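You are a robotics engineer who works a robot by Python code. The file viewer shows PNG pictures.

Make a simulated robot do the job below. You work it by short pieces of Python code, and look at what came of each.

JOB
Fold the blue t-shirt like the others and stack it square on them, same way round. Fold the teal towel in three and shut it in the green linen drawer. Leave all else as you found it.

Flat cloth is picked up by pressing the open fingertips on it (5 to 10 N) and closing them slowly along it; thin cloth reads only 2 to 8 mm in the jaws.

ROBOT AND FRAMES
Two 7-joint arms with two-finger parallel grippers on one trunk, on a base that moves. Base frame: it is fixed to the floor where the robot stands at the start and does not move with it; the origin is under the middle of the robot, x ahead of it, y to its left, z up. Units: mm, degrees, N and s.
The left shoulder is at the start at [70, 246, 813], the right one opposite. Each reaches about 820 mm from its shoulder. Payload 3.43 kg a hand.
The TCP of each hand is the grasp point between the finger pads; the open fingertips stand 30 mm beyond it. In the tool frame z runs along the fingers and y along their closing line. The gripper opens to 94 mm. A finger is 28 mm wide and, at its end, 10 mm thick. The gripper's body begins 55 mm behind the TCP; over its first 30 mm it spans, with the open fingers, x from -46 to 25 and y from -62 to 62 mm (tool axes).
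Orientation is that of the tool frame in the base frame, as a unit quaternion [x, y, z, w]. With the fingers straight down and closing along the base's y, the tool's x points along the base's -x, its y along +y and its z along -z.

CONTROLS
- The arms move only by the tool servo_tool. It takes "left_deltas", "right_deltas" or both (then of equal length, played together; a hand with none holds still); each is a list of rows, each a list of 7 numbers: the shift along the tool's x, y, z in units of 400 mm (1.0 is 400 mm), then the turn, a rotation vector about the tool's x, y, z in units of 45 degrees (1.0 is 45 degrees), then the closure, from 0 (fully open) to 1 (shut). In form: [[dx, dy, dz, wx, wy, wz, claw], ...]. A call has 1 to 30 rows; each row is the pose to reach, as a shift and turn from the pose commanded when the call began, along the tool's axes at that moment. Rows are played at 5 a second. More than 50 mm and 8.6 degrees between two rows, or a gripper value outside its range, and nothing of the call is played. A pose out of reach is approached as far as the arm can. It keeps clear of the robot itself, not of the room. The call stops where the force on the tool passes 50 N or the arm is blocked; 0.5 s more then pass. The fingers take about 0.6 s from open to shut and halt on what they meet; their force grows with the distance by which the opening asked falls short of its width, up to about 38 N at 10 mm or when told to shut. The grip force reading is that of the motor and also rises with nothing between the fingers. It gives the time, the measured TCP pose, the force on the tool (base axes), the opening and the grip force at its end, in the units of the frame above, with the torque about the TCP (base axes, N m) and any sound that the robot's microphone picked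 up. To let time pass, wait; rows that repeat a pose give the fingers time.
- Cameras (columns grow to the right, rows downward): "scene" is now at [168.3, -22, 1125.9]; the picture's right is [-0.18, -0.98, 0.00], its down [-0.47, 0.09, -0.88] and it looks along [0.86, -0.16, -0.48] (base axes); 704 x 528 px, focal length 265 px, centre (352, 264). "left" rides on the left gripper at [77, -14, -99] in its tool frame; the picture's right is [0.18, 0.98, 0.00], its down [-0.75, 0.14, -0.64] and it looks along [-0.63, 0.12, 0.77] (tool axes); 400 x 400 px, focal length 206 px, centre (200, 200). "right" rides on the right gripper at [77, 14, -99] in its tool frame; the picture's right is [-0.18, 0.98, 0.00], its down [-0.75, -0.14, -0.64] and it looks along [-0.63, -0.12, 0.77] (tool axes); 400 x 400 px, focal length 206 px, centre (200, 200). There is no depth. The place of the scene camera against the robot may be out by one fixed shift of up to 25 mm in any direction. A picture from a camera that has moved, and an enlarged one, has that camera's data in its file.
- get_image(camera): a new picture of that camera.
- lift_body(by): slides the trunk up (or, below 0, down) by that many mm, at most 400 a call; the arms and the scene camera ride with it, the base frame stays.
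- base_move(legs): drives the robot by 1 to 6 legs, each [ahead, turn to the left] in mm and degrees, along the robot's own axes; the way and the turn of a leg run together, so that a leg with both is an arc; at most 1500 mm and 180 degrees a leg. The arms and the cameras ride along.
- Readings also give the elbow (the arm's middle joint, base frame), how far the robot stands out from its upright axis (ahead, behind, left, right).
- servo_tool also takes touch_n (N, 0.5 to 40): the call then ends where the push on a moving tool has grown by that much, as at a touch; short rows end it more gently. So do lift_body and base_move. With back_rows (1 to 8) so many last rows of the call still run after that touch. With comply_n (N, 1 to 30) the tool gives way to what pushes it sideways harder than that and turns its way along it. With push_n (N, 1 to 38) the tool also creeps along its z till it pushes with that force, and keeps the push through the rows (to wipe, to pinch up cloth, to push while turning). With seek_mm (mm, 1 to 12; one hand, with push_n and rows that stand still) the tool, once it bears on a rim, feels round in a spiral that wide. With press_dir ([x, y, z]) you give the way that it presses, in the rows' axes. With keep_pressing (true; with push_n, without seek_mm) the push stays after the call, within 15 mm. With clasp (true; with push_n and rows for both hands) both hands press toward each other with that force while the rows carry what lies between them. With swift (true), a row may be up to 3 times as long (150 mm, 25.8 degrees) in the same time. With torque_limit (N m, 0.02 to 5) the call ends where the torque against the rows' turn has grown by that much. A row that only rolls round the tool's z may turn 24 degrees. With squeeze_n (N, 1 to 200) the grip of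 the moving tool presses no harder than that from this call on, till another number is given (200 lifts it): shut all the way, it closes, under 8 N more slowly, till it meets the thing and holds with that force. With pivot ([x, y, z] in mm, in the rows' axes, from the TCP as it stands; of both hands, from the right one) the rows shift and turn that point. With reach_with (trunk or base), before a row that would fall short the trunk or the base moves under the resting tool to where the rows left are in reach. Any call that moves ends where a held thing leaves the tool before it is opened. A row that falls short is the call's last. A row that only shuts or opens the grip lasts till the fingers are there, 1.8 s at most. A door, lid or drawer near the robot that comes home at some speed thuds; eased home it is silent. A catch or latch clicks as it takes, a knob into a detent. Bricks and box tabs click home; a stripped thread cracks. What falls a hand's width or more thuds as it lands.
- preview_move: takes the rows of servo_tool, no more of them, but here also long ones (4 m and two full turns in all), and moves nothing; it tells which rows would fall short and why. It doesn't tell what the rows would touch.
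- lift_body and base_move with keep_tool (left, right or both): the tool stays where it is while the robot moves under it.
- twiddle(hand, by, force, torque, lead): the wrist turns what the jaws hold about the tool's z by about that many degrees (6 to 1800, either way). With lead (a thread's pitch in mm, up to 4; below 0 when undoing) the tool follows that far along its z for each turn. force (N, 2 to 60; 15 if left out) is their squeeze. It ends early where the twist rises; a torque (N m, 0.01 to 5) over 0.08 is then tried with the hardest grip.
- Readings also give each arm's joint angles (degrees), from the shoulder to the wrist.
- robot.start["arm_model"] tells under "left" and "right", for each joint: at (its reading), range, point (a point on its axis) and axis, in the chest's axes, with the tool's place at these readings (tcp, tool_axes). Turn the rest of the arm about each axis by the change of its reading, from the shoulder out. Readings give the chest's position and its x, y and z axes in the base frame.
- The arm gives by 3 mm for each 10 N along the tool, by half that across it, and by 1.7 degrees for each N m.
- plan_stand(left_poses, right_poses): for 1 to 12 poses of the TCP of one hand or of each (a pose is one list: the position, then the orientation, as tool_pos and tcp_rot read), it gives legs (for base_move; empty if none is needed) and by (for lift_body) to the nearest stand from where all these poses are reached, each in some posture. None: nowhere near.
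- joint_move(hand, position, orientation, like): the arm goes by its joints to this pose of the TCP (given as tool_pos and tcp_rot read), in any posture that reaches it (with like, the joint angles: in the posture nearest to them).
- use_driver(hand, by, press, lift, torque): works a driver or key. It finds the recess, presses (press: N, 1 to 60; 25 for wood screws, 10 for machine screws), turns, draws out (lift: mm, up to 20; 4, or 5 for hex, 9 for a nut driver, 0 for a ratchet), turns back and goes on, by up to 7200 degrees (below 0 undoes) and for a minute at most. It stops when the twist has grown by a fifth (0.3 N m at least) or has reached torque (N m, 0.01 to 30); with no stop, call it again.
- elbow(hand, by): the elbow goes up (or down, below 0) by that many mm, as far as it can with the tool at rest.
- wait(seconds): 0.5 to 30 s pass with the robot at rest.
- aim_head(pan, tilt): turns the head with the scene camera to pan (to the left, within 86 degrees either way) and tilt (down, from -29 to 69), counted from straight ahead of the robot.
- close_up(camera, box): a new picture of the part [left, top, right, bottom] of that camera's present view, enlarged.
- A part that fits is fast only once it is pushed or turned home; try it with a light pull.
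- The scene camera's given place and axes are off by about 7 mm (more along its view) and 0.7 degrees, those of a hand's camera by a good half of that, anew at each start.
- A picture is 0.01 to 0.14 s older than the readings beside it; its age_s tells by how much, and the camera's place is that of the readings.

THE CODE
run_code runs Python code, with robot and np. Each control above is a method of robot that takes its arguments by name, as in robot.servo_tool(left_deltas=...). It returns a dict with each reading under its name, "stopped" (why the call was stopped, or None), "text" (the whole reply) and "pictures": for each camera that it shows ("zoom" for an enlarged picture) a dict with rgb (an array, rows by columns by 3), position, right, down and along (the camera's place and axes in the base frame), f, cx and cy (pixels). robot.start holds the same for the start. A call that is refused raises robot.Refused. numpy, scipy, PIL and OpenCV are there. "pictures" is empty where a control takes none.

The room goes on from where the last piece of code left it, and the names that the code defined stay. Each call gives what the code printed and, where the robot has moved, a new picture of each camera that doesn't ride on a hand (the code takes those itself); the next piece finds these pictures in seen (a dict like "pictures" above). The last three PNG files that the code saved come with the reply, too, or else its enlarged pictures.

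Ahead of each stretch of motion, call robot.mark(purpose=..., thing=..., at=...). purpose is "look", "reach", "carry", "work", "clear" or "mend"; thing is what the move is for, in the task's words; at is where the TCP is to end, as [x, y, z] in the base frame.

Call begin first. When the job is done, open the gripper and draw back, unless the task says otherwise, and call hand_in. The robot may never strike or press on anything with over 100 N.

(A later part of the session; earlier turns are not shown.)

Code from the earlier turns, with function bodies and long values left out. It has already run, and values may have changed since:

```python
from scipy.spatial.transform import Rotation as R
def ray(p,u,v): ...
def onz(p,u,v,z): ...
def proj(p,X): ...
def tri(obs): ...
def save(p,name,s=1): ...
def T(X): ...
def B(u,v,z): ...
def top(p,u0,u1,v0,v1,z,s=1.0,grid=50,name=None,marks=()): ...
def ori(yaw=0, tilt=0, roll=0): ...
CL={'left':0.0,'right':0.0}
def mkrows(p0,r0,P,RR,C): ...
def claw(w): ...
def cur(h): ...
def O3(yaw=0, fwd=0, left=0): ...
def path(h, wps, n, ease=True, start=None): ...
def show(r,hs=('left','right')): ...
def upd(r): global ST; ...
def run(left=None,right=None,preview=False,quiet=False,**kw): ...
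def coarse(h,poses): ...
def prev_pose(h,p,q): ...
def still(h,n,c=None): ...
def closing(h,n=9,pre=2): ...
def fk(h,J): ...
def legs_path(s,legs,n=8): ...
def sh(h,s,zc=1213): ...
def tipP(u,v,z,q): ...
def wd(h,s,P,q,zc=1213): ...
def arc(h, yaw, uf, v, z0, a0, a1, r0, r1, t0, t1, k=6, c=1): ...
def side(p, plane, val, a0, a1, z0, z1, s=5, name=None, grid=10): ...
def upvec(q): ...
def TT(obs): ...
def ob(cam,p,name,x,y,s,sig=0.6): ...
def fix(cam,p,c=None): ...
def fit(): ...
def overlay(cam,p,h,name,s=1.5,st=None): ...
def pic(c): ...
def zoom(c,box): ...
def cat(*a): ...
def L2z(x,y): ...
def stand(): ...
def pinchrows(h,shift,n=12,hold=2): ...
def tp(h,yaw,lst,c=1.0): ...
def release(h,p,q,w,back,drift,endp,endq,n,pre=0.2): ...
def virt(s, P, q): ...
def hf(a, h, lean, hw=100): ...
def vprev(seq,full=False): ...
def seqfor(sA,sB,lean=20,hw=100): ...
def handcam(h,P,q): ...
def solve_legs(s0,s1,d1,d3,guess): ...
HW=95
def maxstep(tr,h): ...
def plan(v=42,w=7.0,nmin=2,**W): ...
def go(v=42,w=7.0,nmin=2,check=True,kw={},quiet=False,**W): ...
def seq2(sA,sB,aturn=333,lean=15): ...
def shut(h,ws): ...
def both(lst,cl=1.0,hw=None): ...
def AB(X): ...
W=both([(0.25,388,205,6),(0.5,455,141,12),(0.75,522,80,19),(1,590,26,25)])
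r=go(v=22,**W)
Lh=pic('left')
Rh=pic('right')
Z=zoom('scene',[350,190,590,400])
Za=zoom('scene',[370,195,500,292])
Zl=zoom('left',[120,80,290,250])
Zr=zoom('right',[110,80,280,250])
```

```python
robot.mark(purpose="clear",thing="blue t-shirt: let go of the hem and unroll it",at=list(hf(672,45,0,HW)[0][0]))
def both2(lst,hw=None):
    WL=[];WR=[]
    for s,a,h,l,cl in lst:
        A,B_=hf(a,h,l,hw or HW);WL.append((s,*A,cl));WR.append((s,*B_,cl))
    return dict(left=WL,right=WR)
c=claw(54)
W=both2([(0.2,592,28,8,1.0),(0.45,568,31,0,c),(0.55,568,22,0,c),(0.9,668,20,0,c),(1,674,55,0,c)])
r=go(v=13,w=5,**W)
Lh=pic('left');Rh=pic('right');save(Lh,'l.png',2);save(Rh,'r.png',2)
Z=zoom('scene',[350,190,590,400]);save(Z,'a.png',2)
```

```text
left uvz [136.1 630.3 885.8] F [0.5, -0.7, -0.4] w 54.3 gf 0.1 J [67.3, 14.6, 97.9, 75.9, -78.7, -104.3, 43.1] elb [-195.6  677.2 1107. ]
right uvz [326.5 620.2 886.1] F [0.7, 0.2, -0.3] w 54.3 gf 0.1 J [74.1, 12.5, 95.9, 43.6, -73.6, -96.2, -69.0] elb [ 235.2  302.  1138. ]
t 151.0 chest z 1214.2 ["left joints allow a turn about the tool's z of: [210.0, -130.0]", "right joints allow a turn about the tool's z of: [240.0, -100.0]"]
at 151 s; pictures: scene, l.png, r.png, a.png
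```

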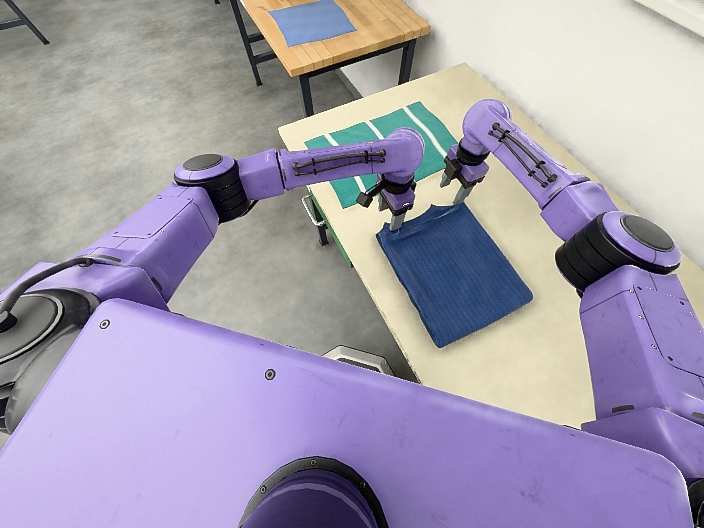

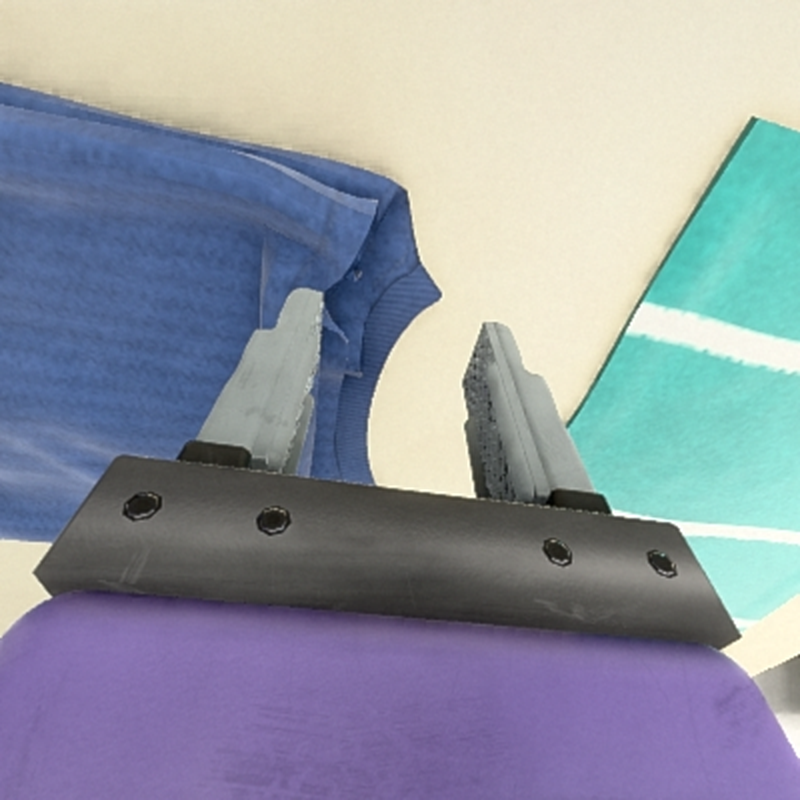

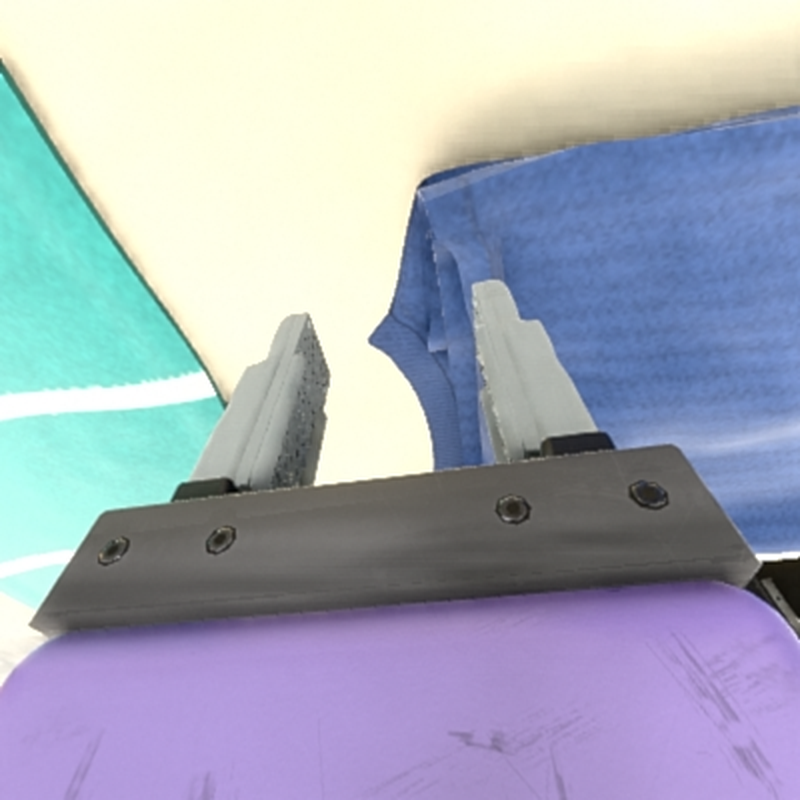

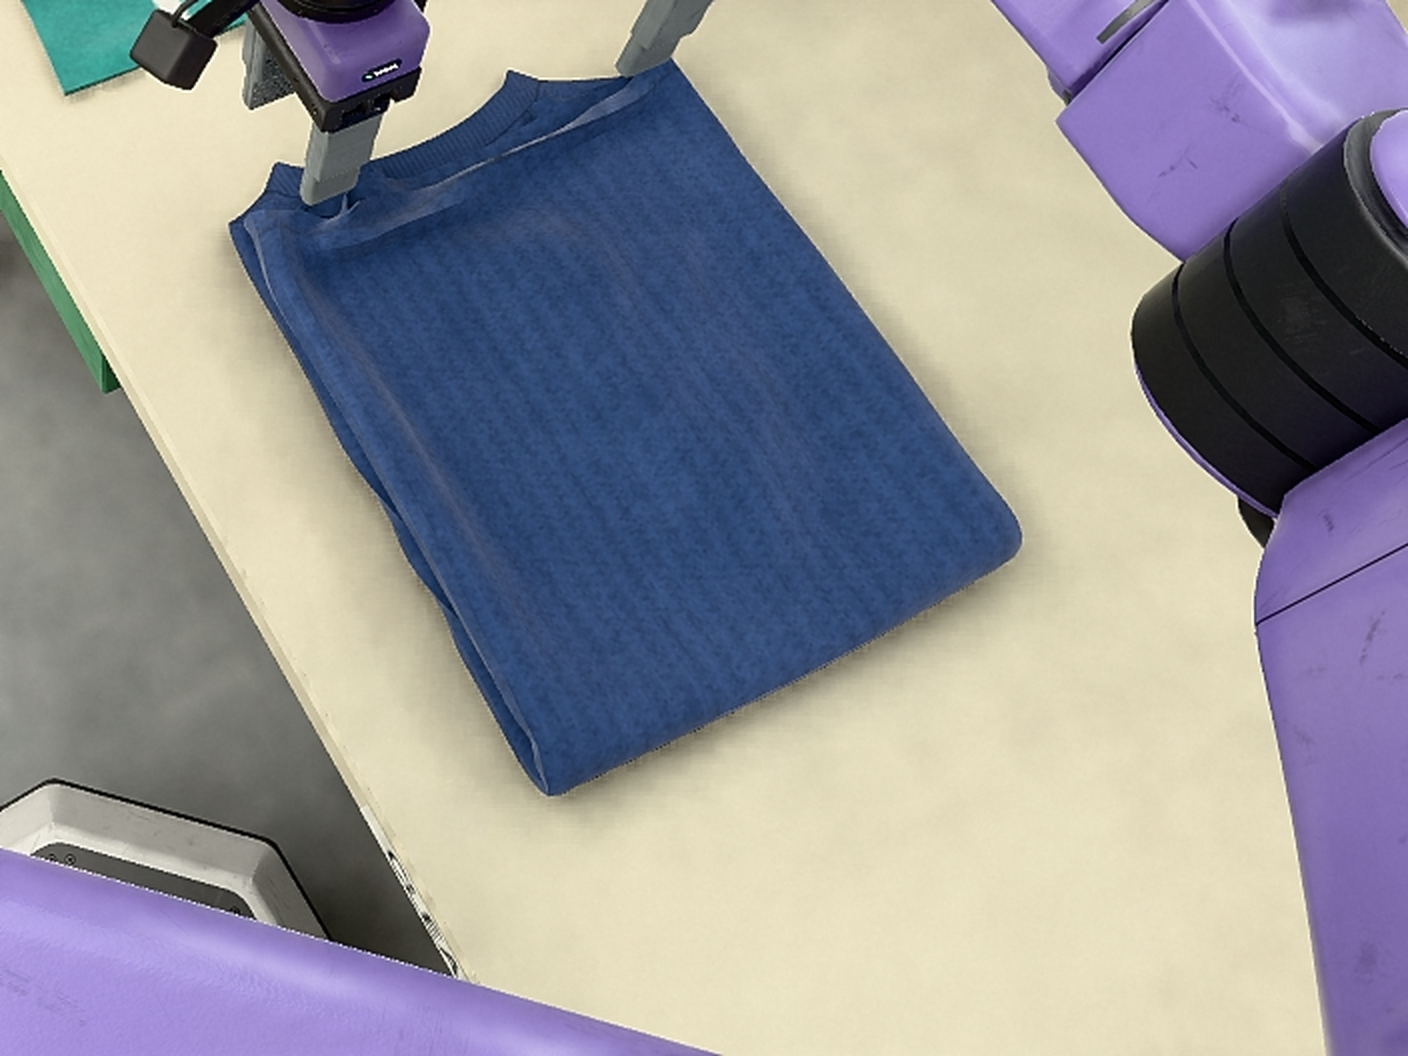

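```python
c=claw(60)
W=both2([(0.25,610,85,0,c),(0.75,430,85,0,c),(1,384,62,0,c)])
robot.mark(purpose="reach",thing="blue t-shirt: folded end of the packet",at=list(hf(384,10,0,HW)[0][0]))
r=go(v=38,**W)
Lh=pic('left');Rh=pic('right');save(Lh,'l.png',2);save(Rh,'r.png',2)
```

```text
left uvz [123.2 338.3 892.3] F [0.8, 0.0, -0.3] w 58.1 gf 0.1 J [67.3, -11.3, 84.7, 86.2, -78.1, -106.9, 82.3] elb [-106.6  581.  1105. ]
right uvz [312.5 329.6 893.4] F [0.5, 0.2, 0.2] w 60.4 gf 0.0 J [65.5, 74.7, 94.4, 116.1, -77.7, -90.3, -60.0] elb [ 288.2    7.6 1174. ]
t 153.5 chest z 1215.1 ["left joints allow a turn about the tool's z of: [250.0, -90.0]", "right joints allow a turn about the tool's z of: [230.0, -110.0]"]
at 153 s; pictures: scene, l.png, r.png
```

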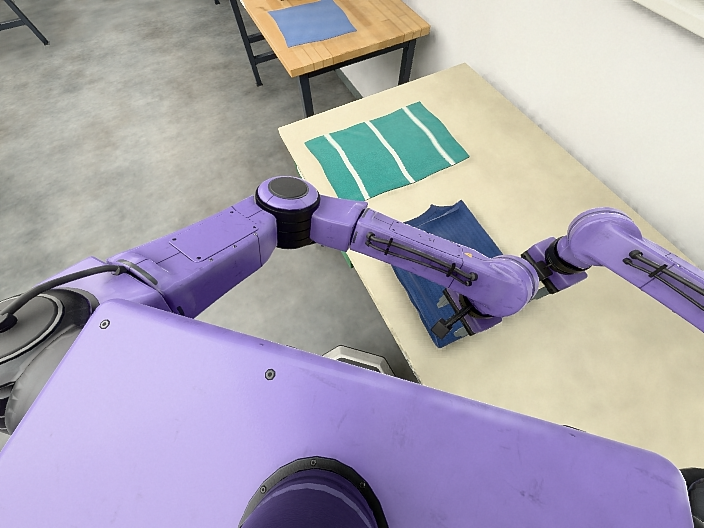

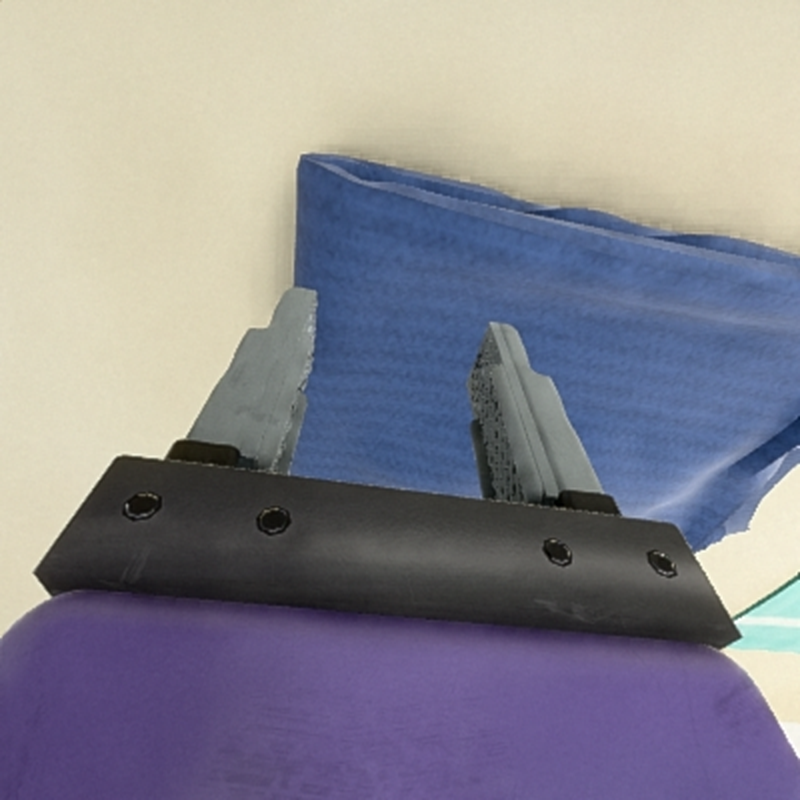

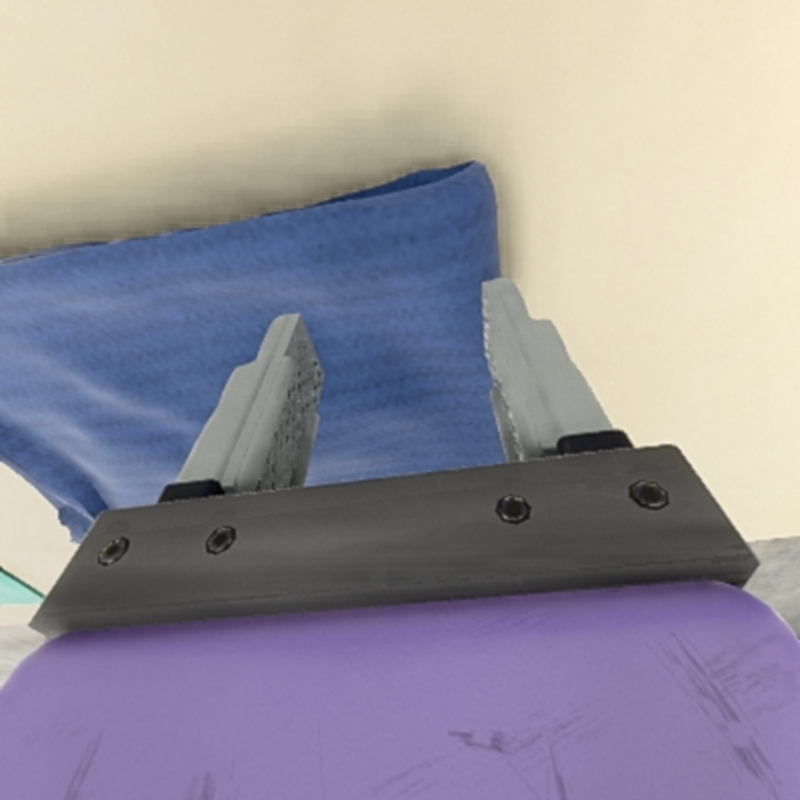

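```python
print('fold L',AB(onz(Lh,298/2,170/2,815)),AB(onz(Lh,295/2,285/2,815)),'corner',AB(onz(Lh,303/2,154/2,808)))
print('fold R',AB(onz(Rh,495/2,195/2,815)),AB(onz(Rh,500/2,275/2,815)),'corner',AB(onz(Rh,476/2,161/2,808)))
def pair(u,v,z,hd,lean=0,hw=95):
    # fingertip midpoint (u,v,z); hd: direction (deg, table axes) square to the line of the hands; lean>0: fingers point back against hd
    out=[];a=np.radians(hd);lf=np.array([-np.sin(a),np.cos(a)])
    for sg,yaw in ((1,-90),(-1,90)):
        q=R.from_euler('z',hd,degrees=True)*O3(yaw,-lean);c_=np.array([u,v])+sg*hw*lf
        out.append((tipP(c_[0],c_[1],z,q),q))
    return out
s0=stand()
def rel(s,x,y): a=np.radians(s[2]);return s[0]+x*np.cos(a)-y*np.sin(a),s[1]+x*np.sin(a)+y*np.cos(a)
for sF in ((-165,-310,0),(-190,-321,0)):
  seq=[(s0,*hf(a,h,0,HW)) for a,h in ((384,8),(395,100),(420,200),(450,300))]
  cu,cv=rel(s0,400,-110);seq.append((s0,*pair(cu,cv,1170,70)))
  cu,cv=rel(s0,330,0);seq.append((s0,*pair(cu,cv,1190,s0[2])))
  print(cu,cv)
  for u,z,l in ((130,1190,0),(110,1160,0),(130,1120,0),(200,1050,8),(280,970,16),(367,882,25),(345,885,0),(450,878,0),(455,920,0)): seq.append((sF,*pair(u,-321,z,0,l)))
  print(sF,vprev(seq))
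```

```text
fold L [ 335.4 -132.6] [335.4 -85.5] corner [ 335.9 -137. ]
fold R [339.  122.2] [337.9  88.5] corner [344.8 134.1]
15.11012316814427 476.4616712429605
(-165, -310, 0) every row is in reach
15.11012316814427 476.4616712429605
(-190, -321, 0) every row is in reach
at 153 s; pictures: scene
```

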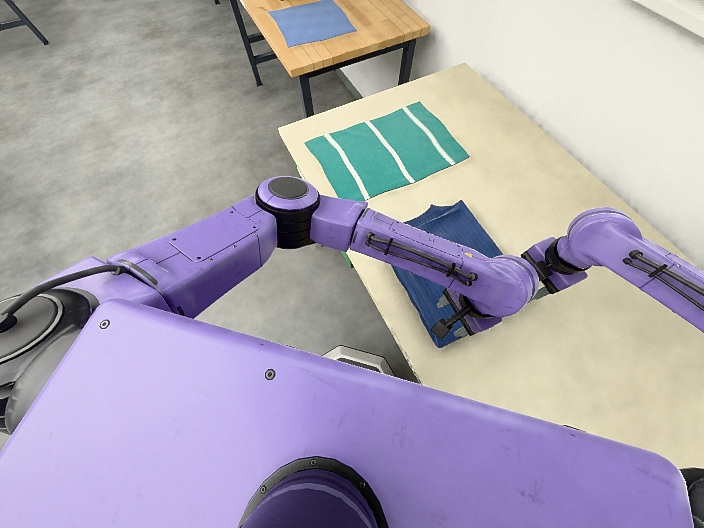

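```python
A,_=hf(377,17,0,HW);_,B2=hf(380,17,0,HW)
r=go(left=[(0.4,hf(377,40,0,HW)[0][0],A[1],c),(1,*A,c)],right=[(0.4,hf(380,40,0,HW)[1][0],B2[1],c),(1,*B2,c)],v=14,quiet=True)
r=upd(robot.servo_tool(left_deltas=still('left',6),right_deltas=still('right',6),push_n=9));show(r)
Zl=zoom('left',[100,60,300,260]);save(Zl,'l.png',2);Zr=zoom('right',[100,60,300,260]);save(Zr,'r.png',2)
```

```text
left uvz [122.1 332.2 839.7] F [1.0, 0.6, 6.5] w 58.1 gf 0.0 J [62.2, -12.6, 80.6, 81.0, -85.4, -100.3, 77.7] elb [-111.2  567.3 1081. ]
right uvz [312.3 327.3 840.2] F [2.0, -0.8, 6.3] w 60.4 gf 0.1 J [61.6, 71.6, 90.7, 111.3, -85.1, -82.0, -63.0] elb [ 289.5   18.3 1158. ]
t 156.3 chest z 1214.4 ["left joints allow a turn about the tool's z of: [250.0, -90.0]", "right joints allow a turn about the tool's z of: [230.0, -110.0]"]
at 156 s; pictures: scene, l.png, r.png
```

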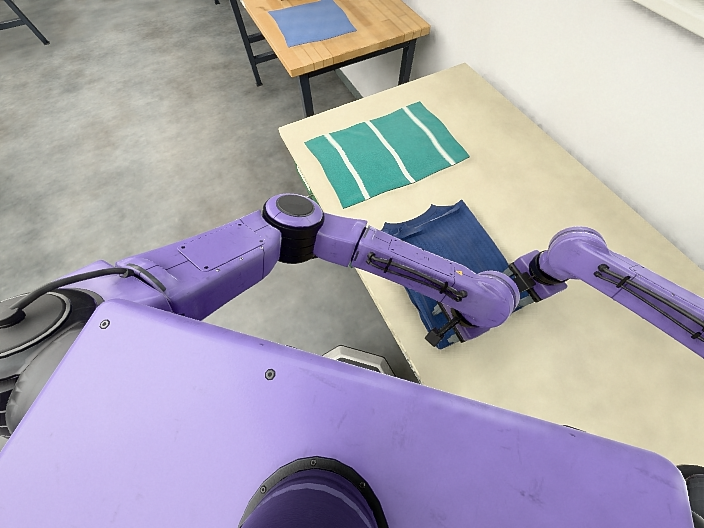

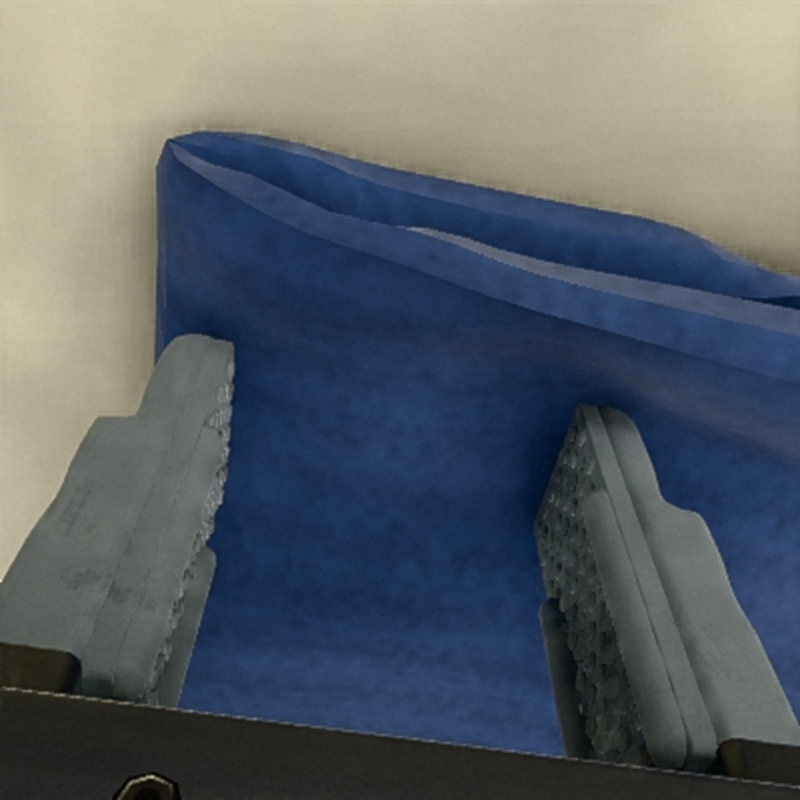

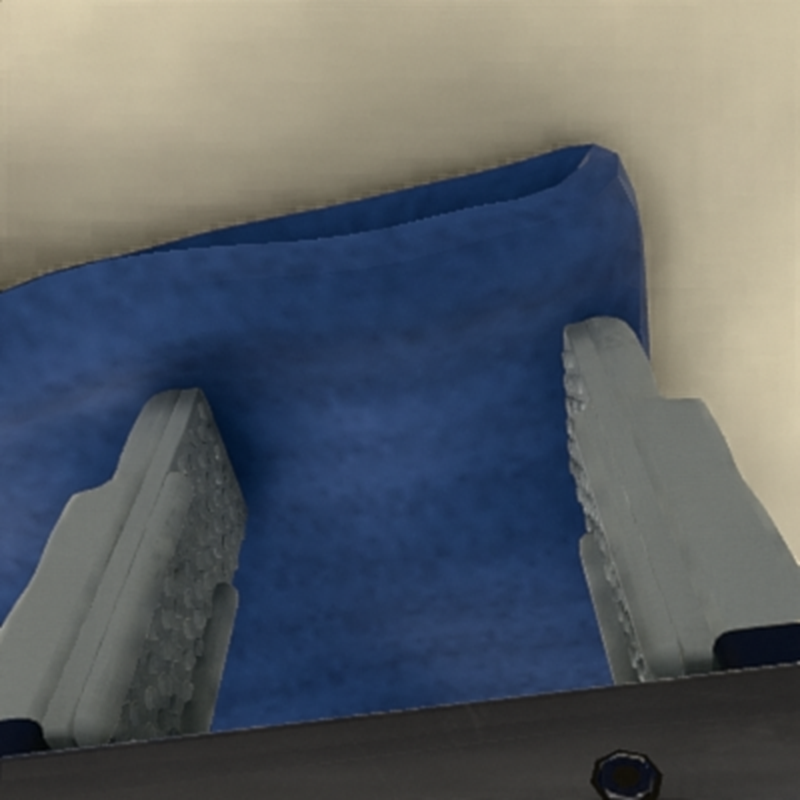

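```python
robot.mark(purpose="work",thing="blue t-shirt: pinch the folded end",at=list(cur('left')[0]))
ws=[52,45,38,31,24,0]
r=upd(robot.servo_tool(left_deltas=still('left',1)+shut('left',ws),right_deltas=still('right',1)+shut('right',ws),push_n=9));CL['left']=CL['right']=1.0;show(r)
Zl=zoom('left',[100,60,300,260]);save(Zl,'l.png',2);Zr=zoom('right',[100,60,300,260]);save(Zr,'r.png',2)
```

```text
left uvz [121.5 331.6 839.7] F [0.9, 0.0, 9.6] w 8.7 gf 38.1 J [62.8, -12.6, 80.0, 81.3, -85.6, -99.5, 78.2] elb [-110.3  567.6 1083. ]
right uvz [311.8 327.2 841.3] F [1.9, 1.1, 9.9] w 9.5 gf 37.6 J [62.0, 71.9, 90.2, 111.7, -85.6, -81.5, -62.7] elb [ 289.8   17.4 1159. ]
t 160.7 chest z 1214.3 ["left joints allow a turn about the tool's z of: [250.0, -90.0]", "right joints allow a turn about the tool's z of: [230.0, -110.0]"]
at 162 s; pictures: scene, l.png, r.png
```

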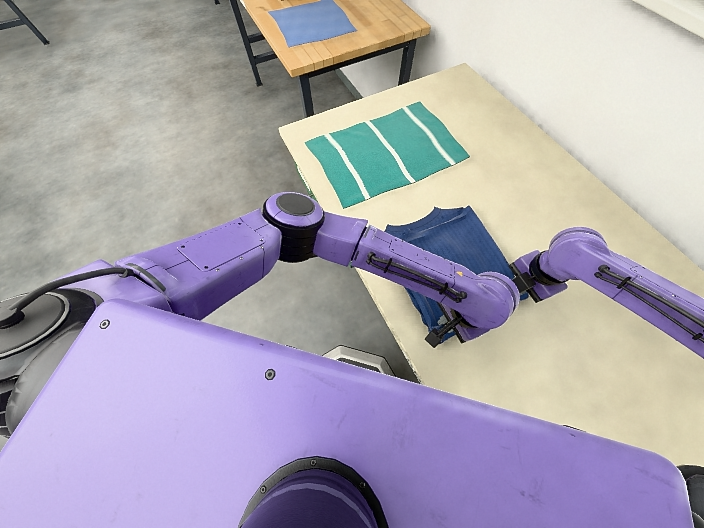

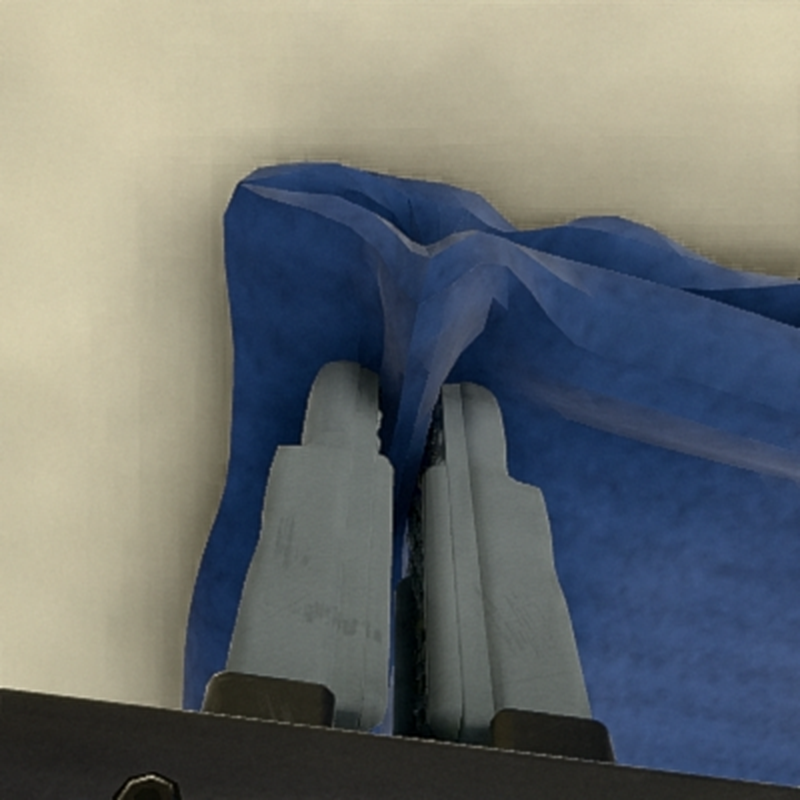

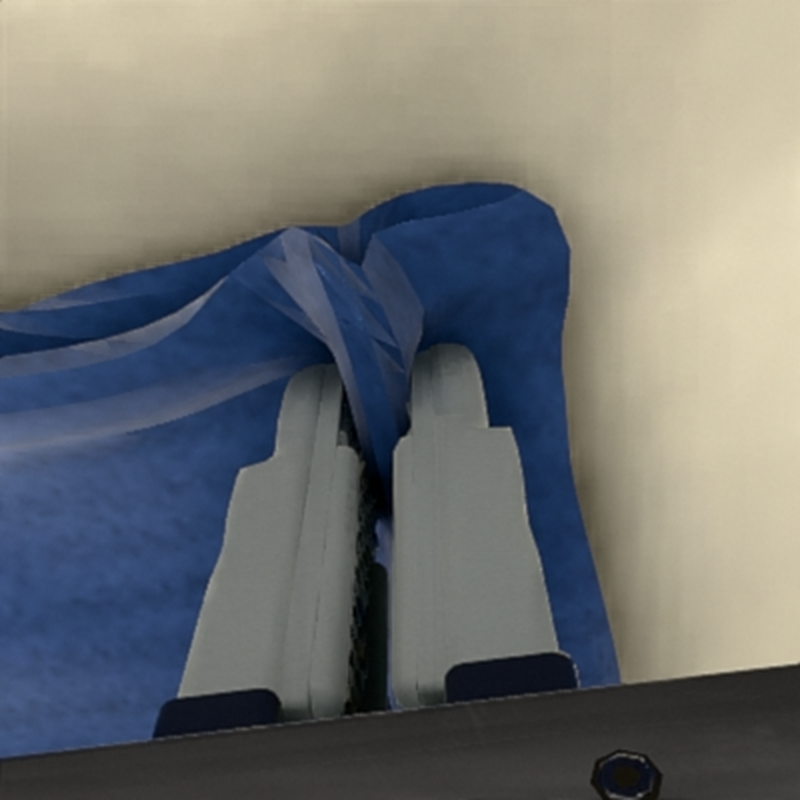

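```python
robot.mark(purpose="mend",thing="blue t-shirt: spread the pleat and grip the fold anew",at=list(cur('left')[0]))
ws=[18,28,38,48,58]
r=upd(robot.servo_tool(left_deltas=shut('left',ws),right_deltas=shut('right',ws),push_n=6));CL['left']=CL['right']=claw(58);show(r)
Lh=pic('left');Rh=pic('right');save(Lh,'l.png',2);save(Rh,'r.png',2)
Z=zoom('scene',[350,190,590,400]);top(Z,0,450,200,700,808,2,name='b.png')
```

```text
left uvz [121.9 332.1 838.8] F [0.4, -1.7, 5.8] w 57.8 gf 0.0 J [63.1, -12.6, 79.6, 81.3, -85.4, -98.9, 77.8] elb [-110.5  568.5 1085. ]
right uvz [311.9 326.1 839.5] F [0.3, 0.4, 4.7] w 57.4 gf 0.1 J [62.0, 71.9, 89.9, 111.7, -85.8, -81.2, -62.8] elb [ 288.8   17.1 1159. ]
t 168.7 chest z 1214.3 ["left joints allow a turn about the tool's z of: [250.0, -90.0]", "right joints allow a turn about the tool's z of: [230.0, -110.0]"]
at 169 s; pictures: scene, l.png, r.png, b.png
```

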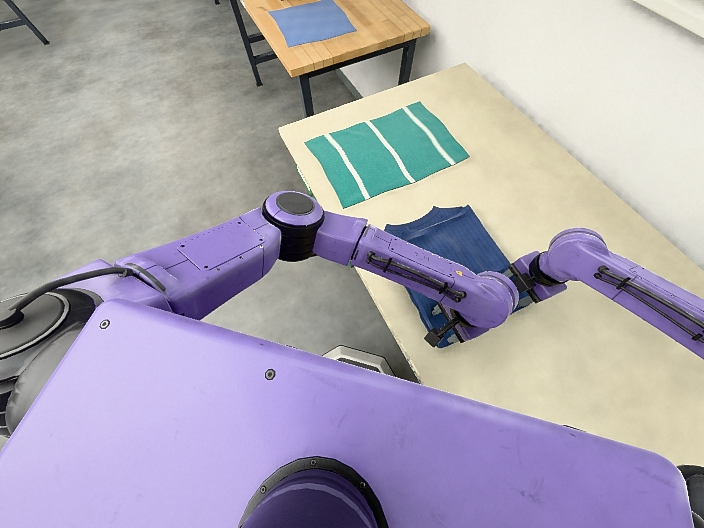

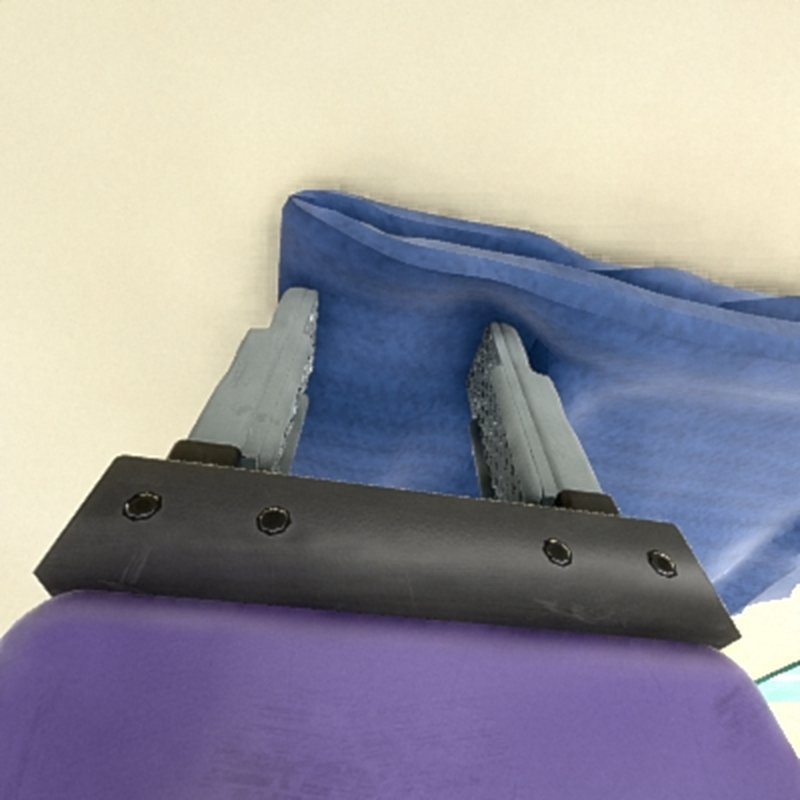

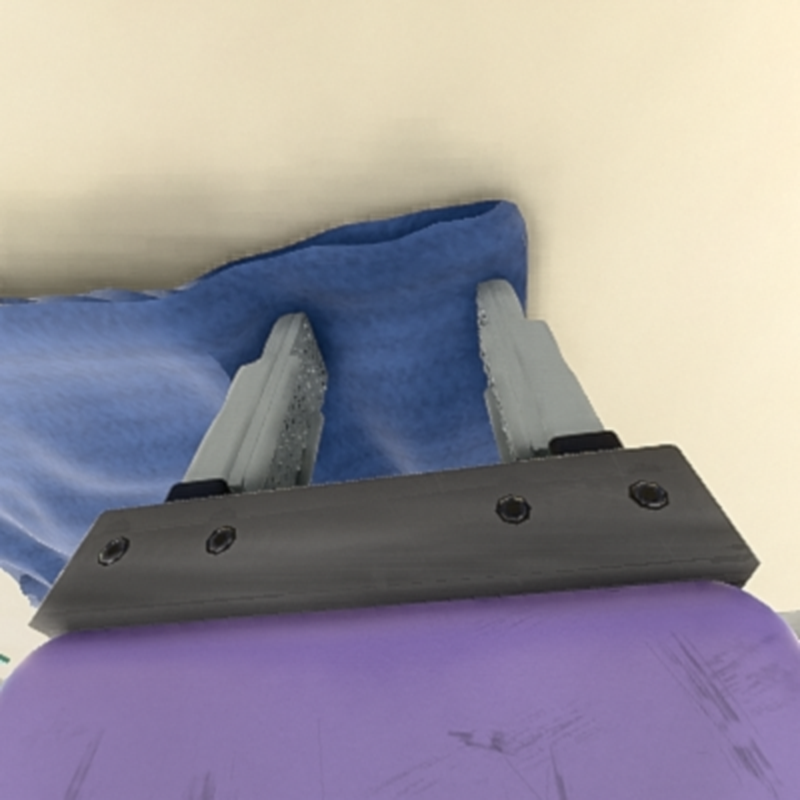

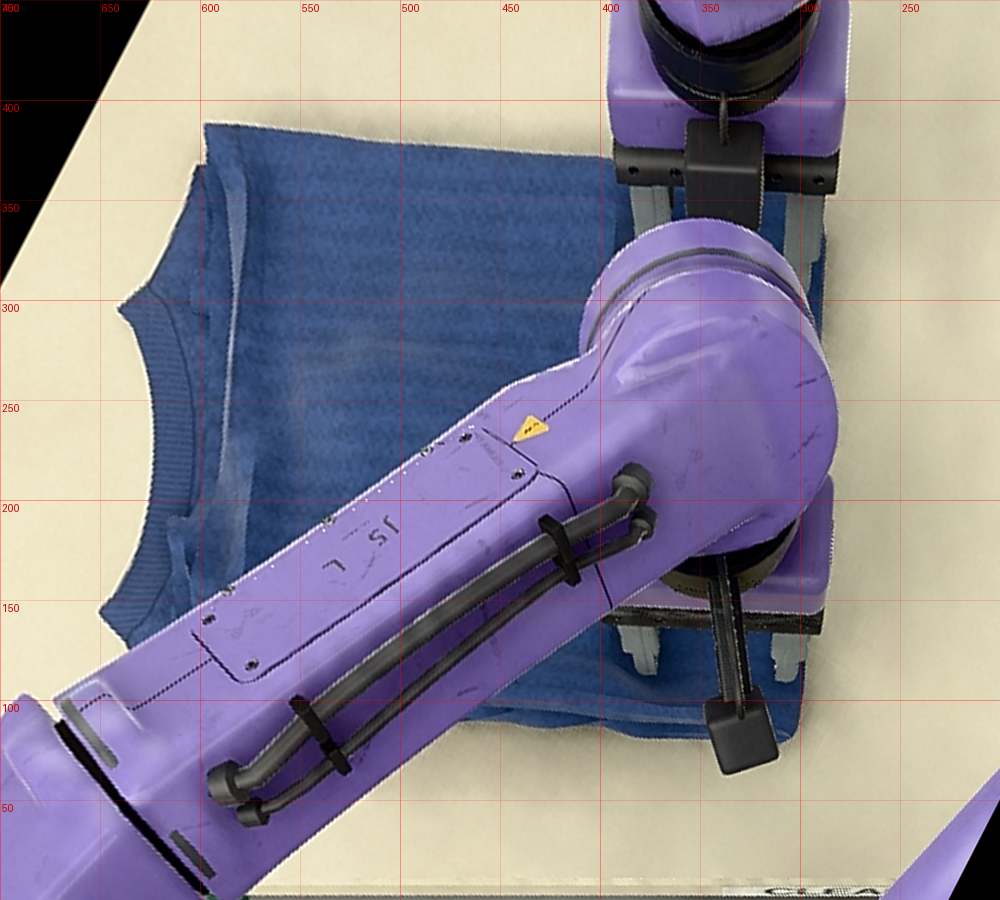

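```python
aL=AB(onz(Lh,279/2,280/2,808))[0];aR=AB(onz(Rh,528/2,290/2,808))[0];print(aL,aR)
c=claw(53)
def one(h,a,ht,l): return hf(a,ht,l,HW)[0 if h=='left' else 1]
W={h:[(0.35,*one(h,378,40,0),claw(58)),(0.7,*one(h,ab-7+26.5-3,40,-9),c),(1,*one(h,ab-7+26.5,15,-9),c)] for h,ab in (('left',aL),('right',aR))}
r=go(v=14,quiet=True,**W)
r=upd(robot.servo_tool(left_deltas=still('left',7),right_deltas=still('right',7),push_n=9));show(r)
Zl=zoom('left',[100,60,300,260]);save(Zl,'l.png',2);Zr=zoom('right',[100,60,300,260]);save(Zr,'r.png',2)
```

```text
332.6 333.6
NOT RUN 9 left hand would fall short: row 7, 8, 9 (row 7: the arm would meet the robot's body; short by 10.0 mm and 1.0 degrees; the last pose is in reach with the trunk moved by -50.0 mm; with reach_with the robot looks for a place from which the rows are in reach)
left uvz [121.8 331.9 838.3] F [0.2, -0.8, 8.6] w 57.8 gf 0.0 J [63.1, -12.7, 79.5, 81.1, -85.5, -98.7, 77.7] elb [-110.5  568.5 1085. ]
right uvz [311.8 326.3 838.6] F [-0.1, 0.7, 8.8] w 57.0 gf 0.1 J [62.0, 71.8, 89.8, 111.5, -86.1, -80.9, -62.9] elb [ 289.8   17.4 1159. ]
t 170.3 chest z 1214.3 ["left joints allow a turn about the tool's z of: [250.0, -90.0]", "right joints allow a turn about the tool's z of: [230.0, -100.0]"]
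at 171 s; pictures: scene, l.png, r.png
```

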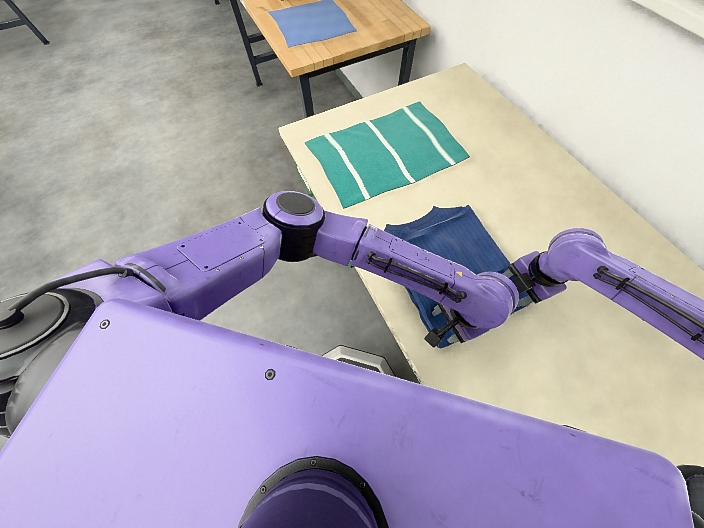

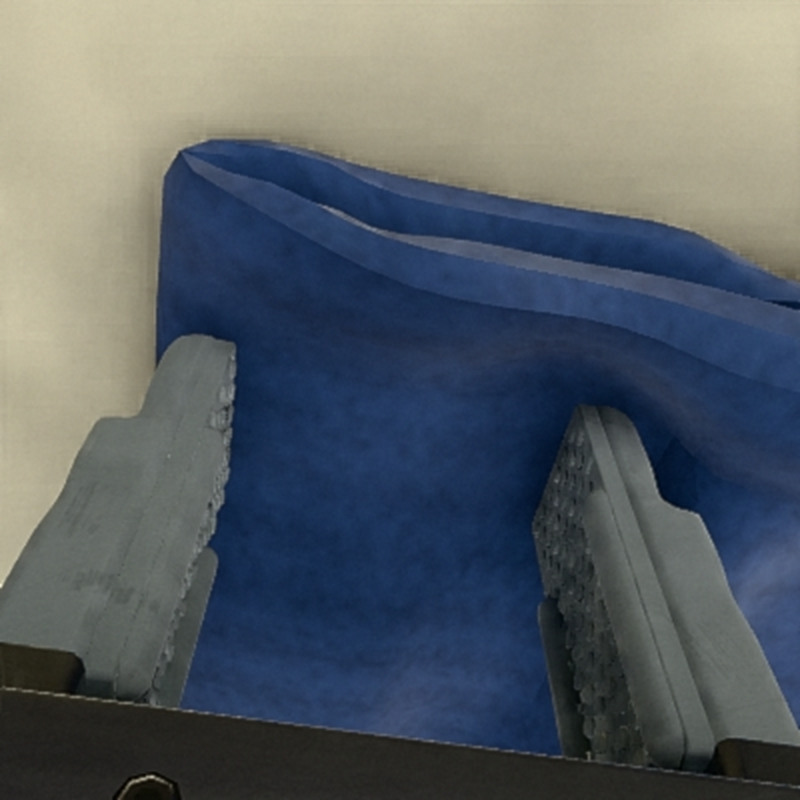

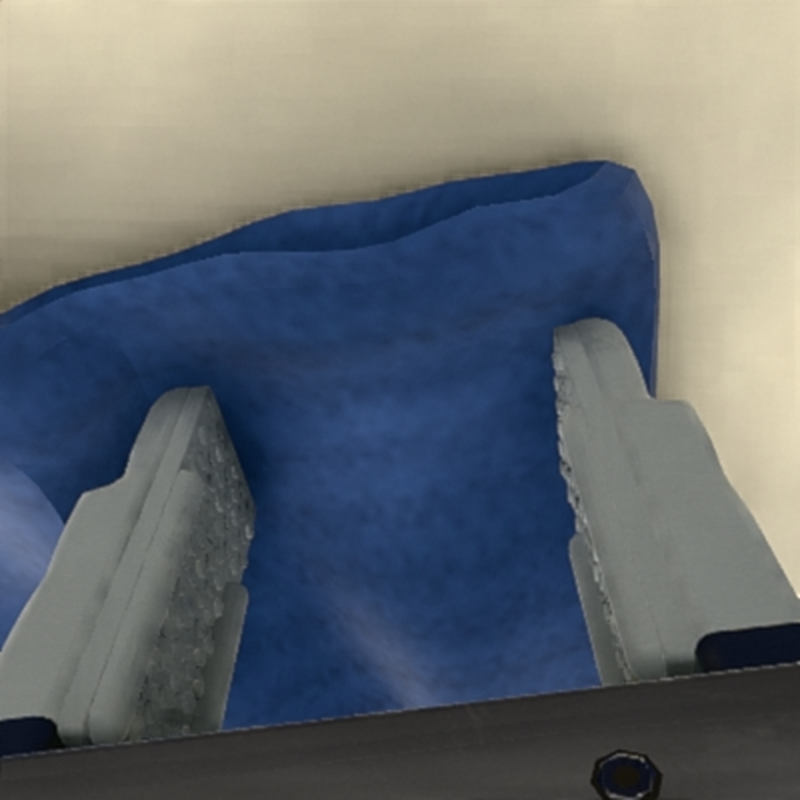

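```python
W={h:[(0.6,*one(h,377,40,0),claw(58)),(1,*one(h,366,42,-3),claw(55))] for h in ('left','right')}
r=go(v=18,quiet=True,**W)
assert r and not r['stopped']
r=upd(robot.lift_body(by=-60,keep_tool='both'));show(r)
W={h:[(0.4,*one(h,ab-7+26.5-3,38,-9),c),(1,*one(h,ab-7+26.5,15,-9),c)] for h,ab in (('left',aL),('right',aR))}
Lh=pic('left');Rh=pic('right');save(Lh,'l.png',2);save(Rh,'r.png',2)
go(v=14,check='only',**W)
```

```text
left uvz [122.6 321.2 869.9] F [0.5, -1.0, -0.4] w 55.1 gf 0.0 J [74.1, -15.5, 84.7, 87.0, -70.8, -110.7, 88.9] elb [ -89.5  571.1 1078. ]
right uvz [313.1 311.  869.2] F [0.5, -0.3, 0.0] w 54.7 gf 0.0 J [69.7, 82.3, 94.5, 122.0, -74.0, -89.8, -62.3] elb [ 274.9  -23.9 1133. ]
t 174.1 chest z 1154.2 []
ok 5
at 174 s; pictures: scene, l.png, r.png
```

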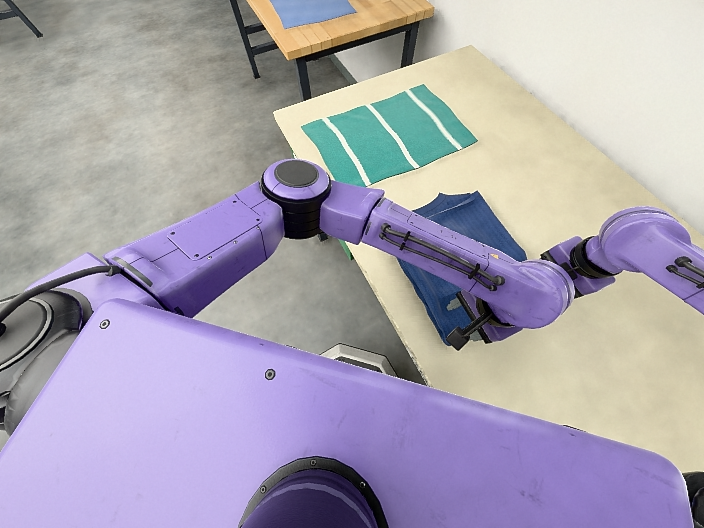

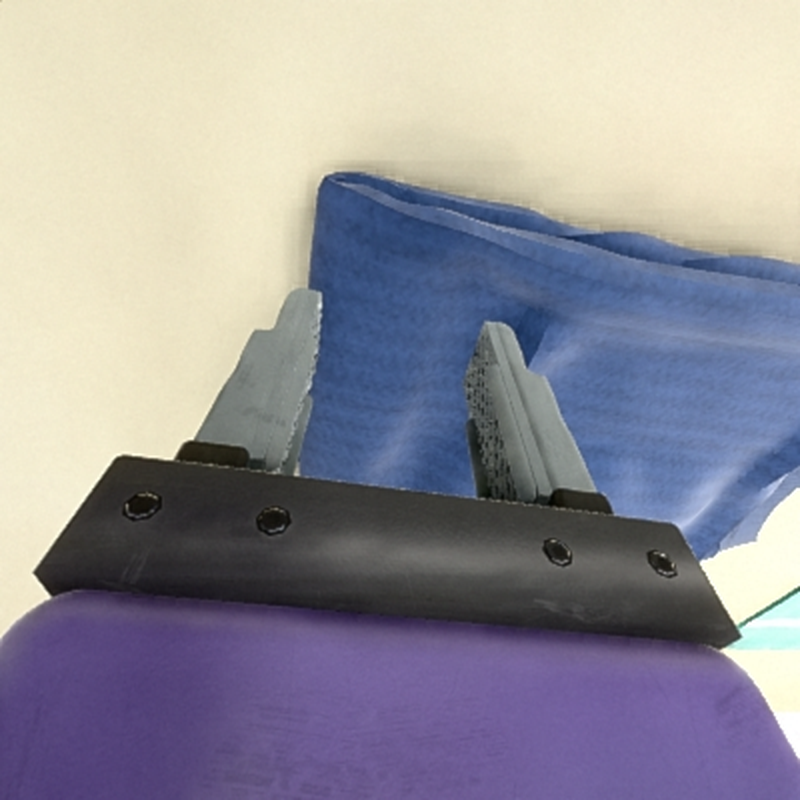

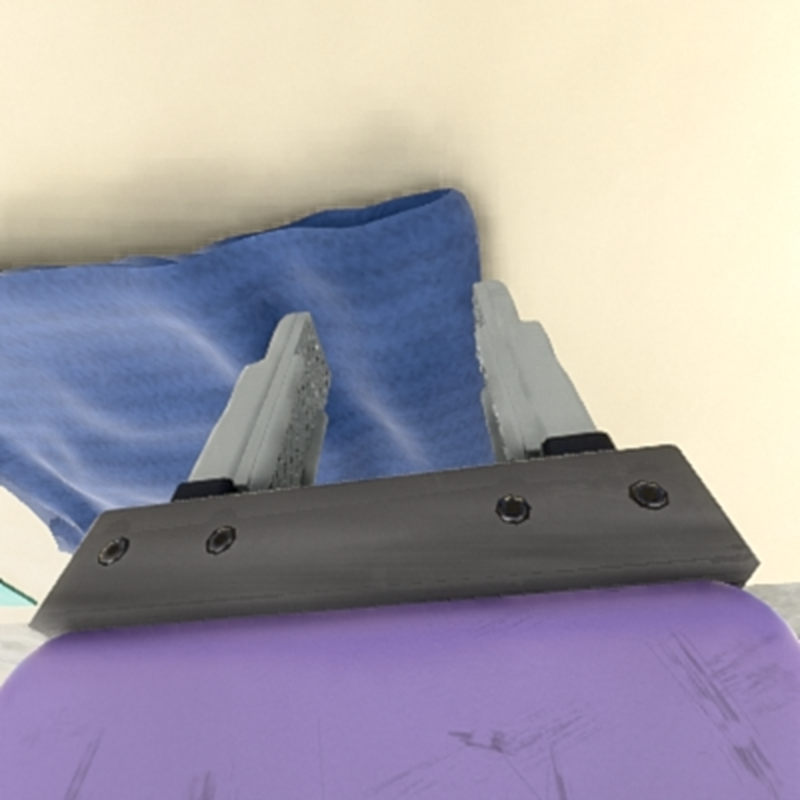

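```python
aL=AB(onz(Lh,309/2,280/2,811))[0];aR=AB(onz(Rh,481/2,275/2,811))[0];print(aL,aR)
W={h:[(0.4,*one(h,ab-7+26.5-3,38,-9),c),(1,*one(h,ab-7+26.5,14,-9),c)] for h,ab in (('left',aL),('right',aR))}
r=go(v=14,quiet=True,**W)
assert r and not r['stopped']
r=upd(robot.servo_tool(left_deltas=still('left',7),right_deltas=still('right',7),push_n=9));show(r)
Zl=zoom('left',[100,60,300,260]);save(Zl,'l.png',2);Zr=zoom('right',[100,60,300,260]);save(Zr,'r.png',2)
```

```text
330.5 333.5
left uvz [121.  301.5 835.1] F [-0.2, -1.4, 8.9] w 52.1 gf 0.0 J [72.9, -21.9, 78.3, 81.7, -74.9, -109.4, 91.3] elb [ -78.  540. 1072.]
right uvz [310.4 295.5 835.5] F [0.7, -2.1, 8.6] w 54.7 gf 0.1 J [66.2, 87.2, 90.5, 123.7, -83.8, -73.9, -70.0] elb [ 261.9  -45.  1136. ]
t 177.5 chest z 1153.8 ["left joints allow a turn about the tool's z of: [100.0, -30.0]", "right joints allow a turn about the tool's z of: [240.0, -100.0]"]
at 178 s; pictures: scene, l.png, r.png
```

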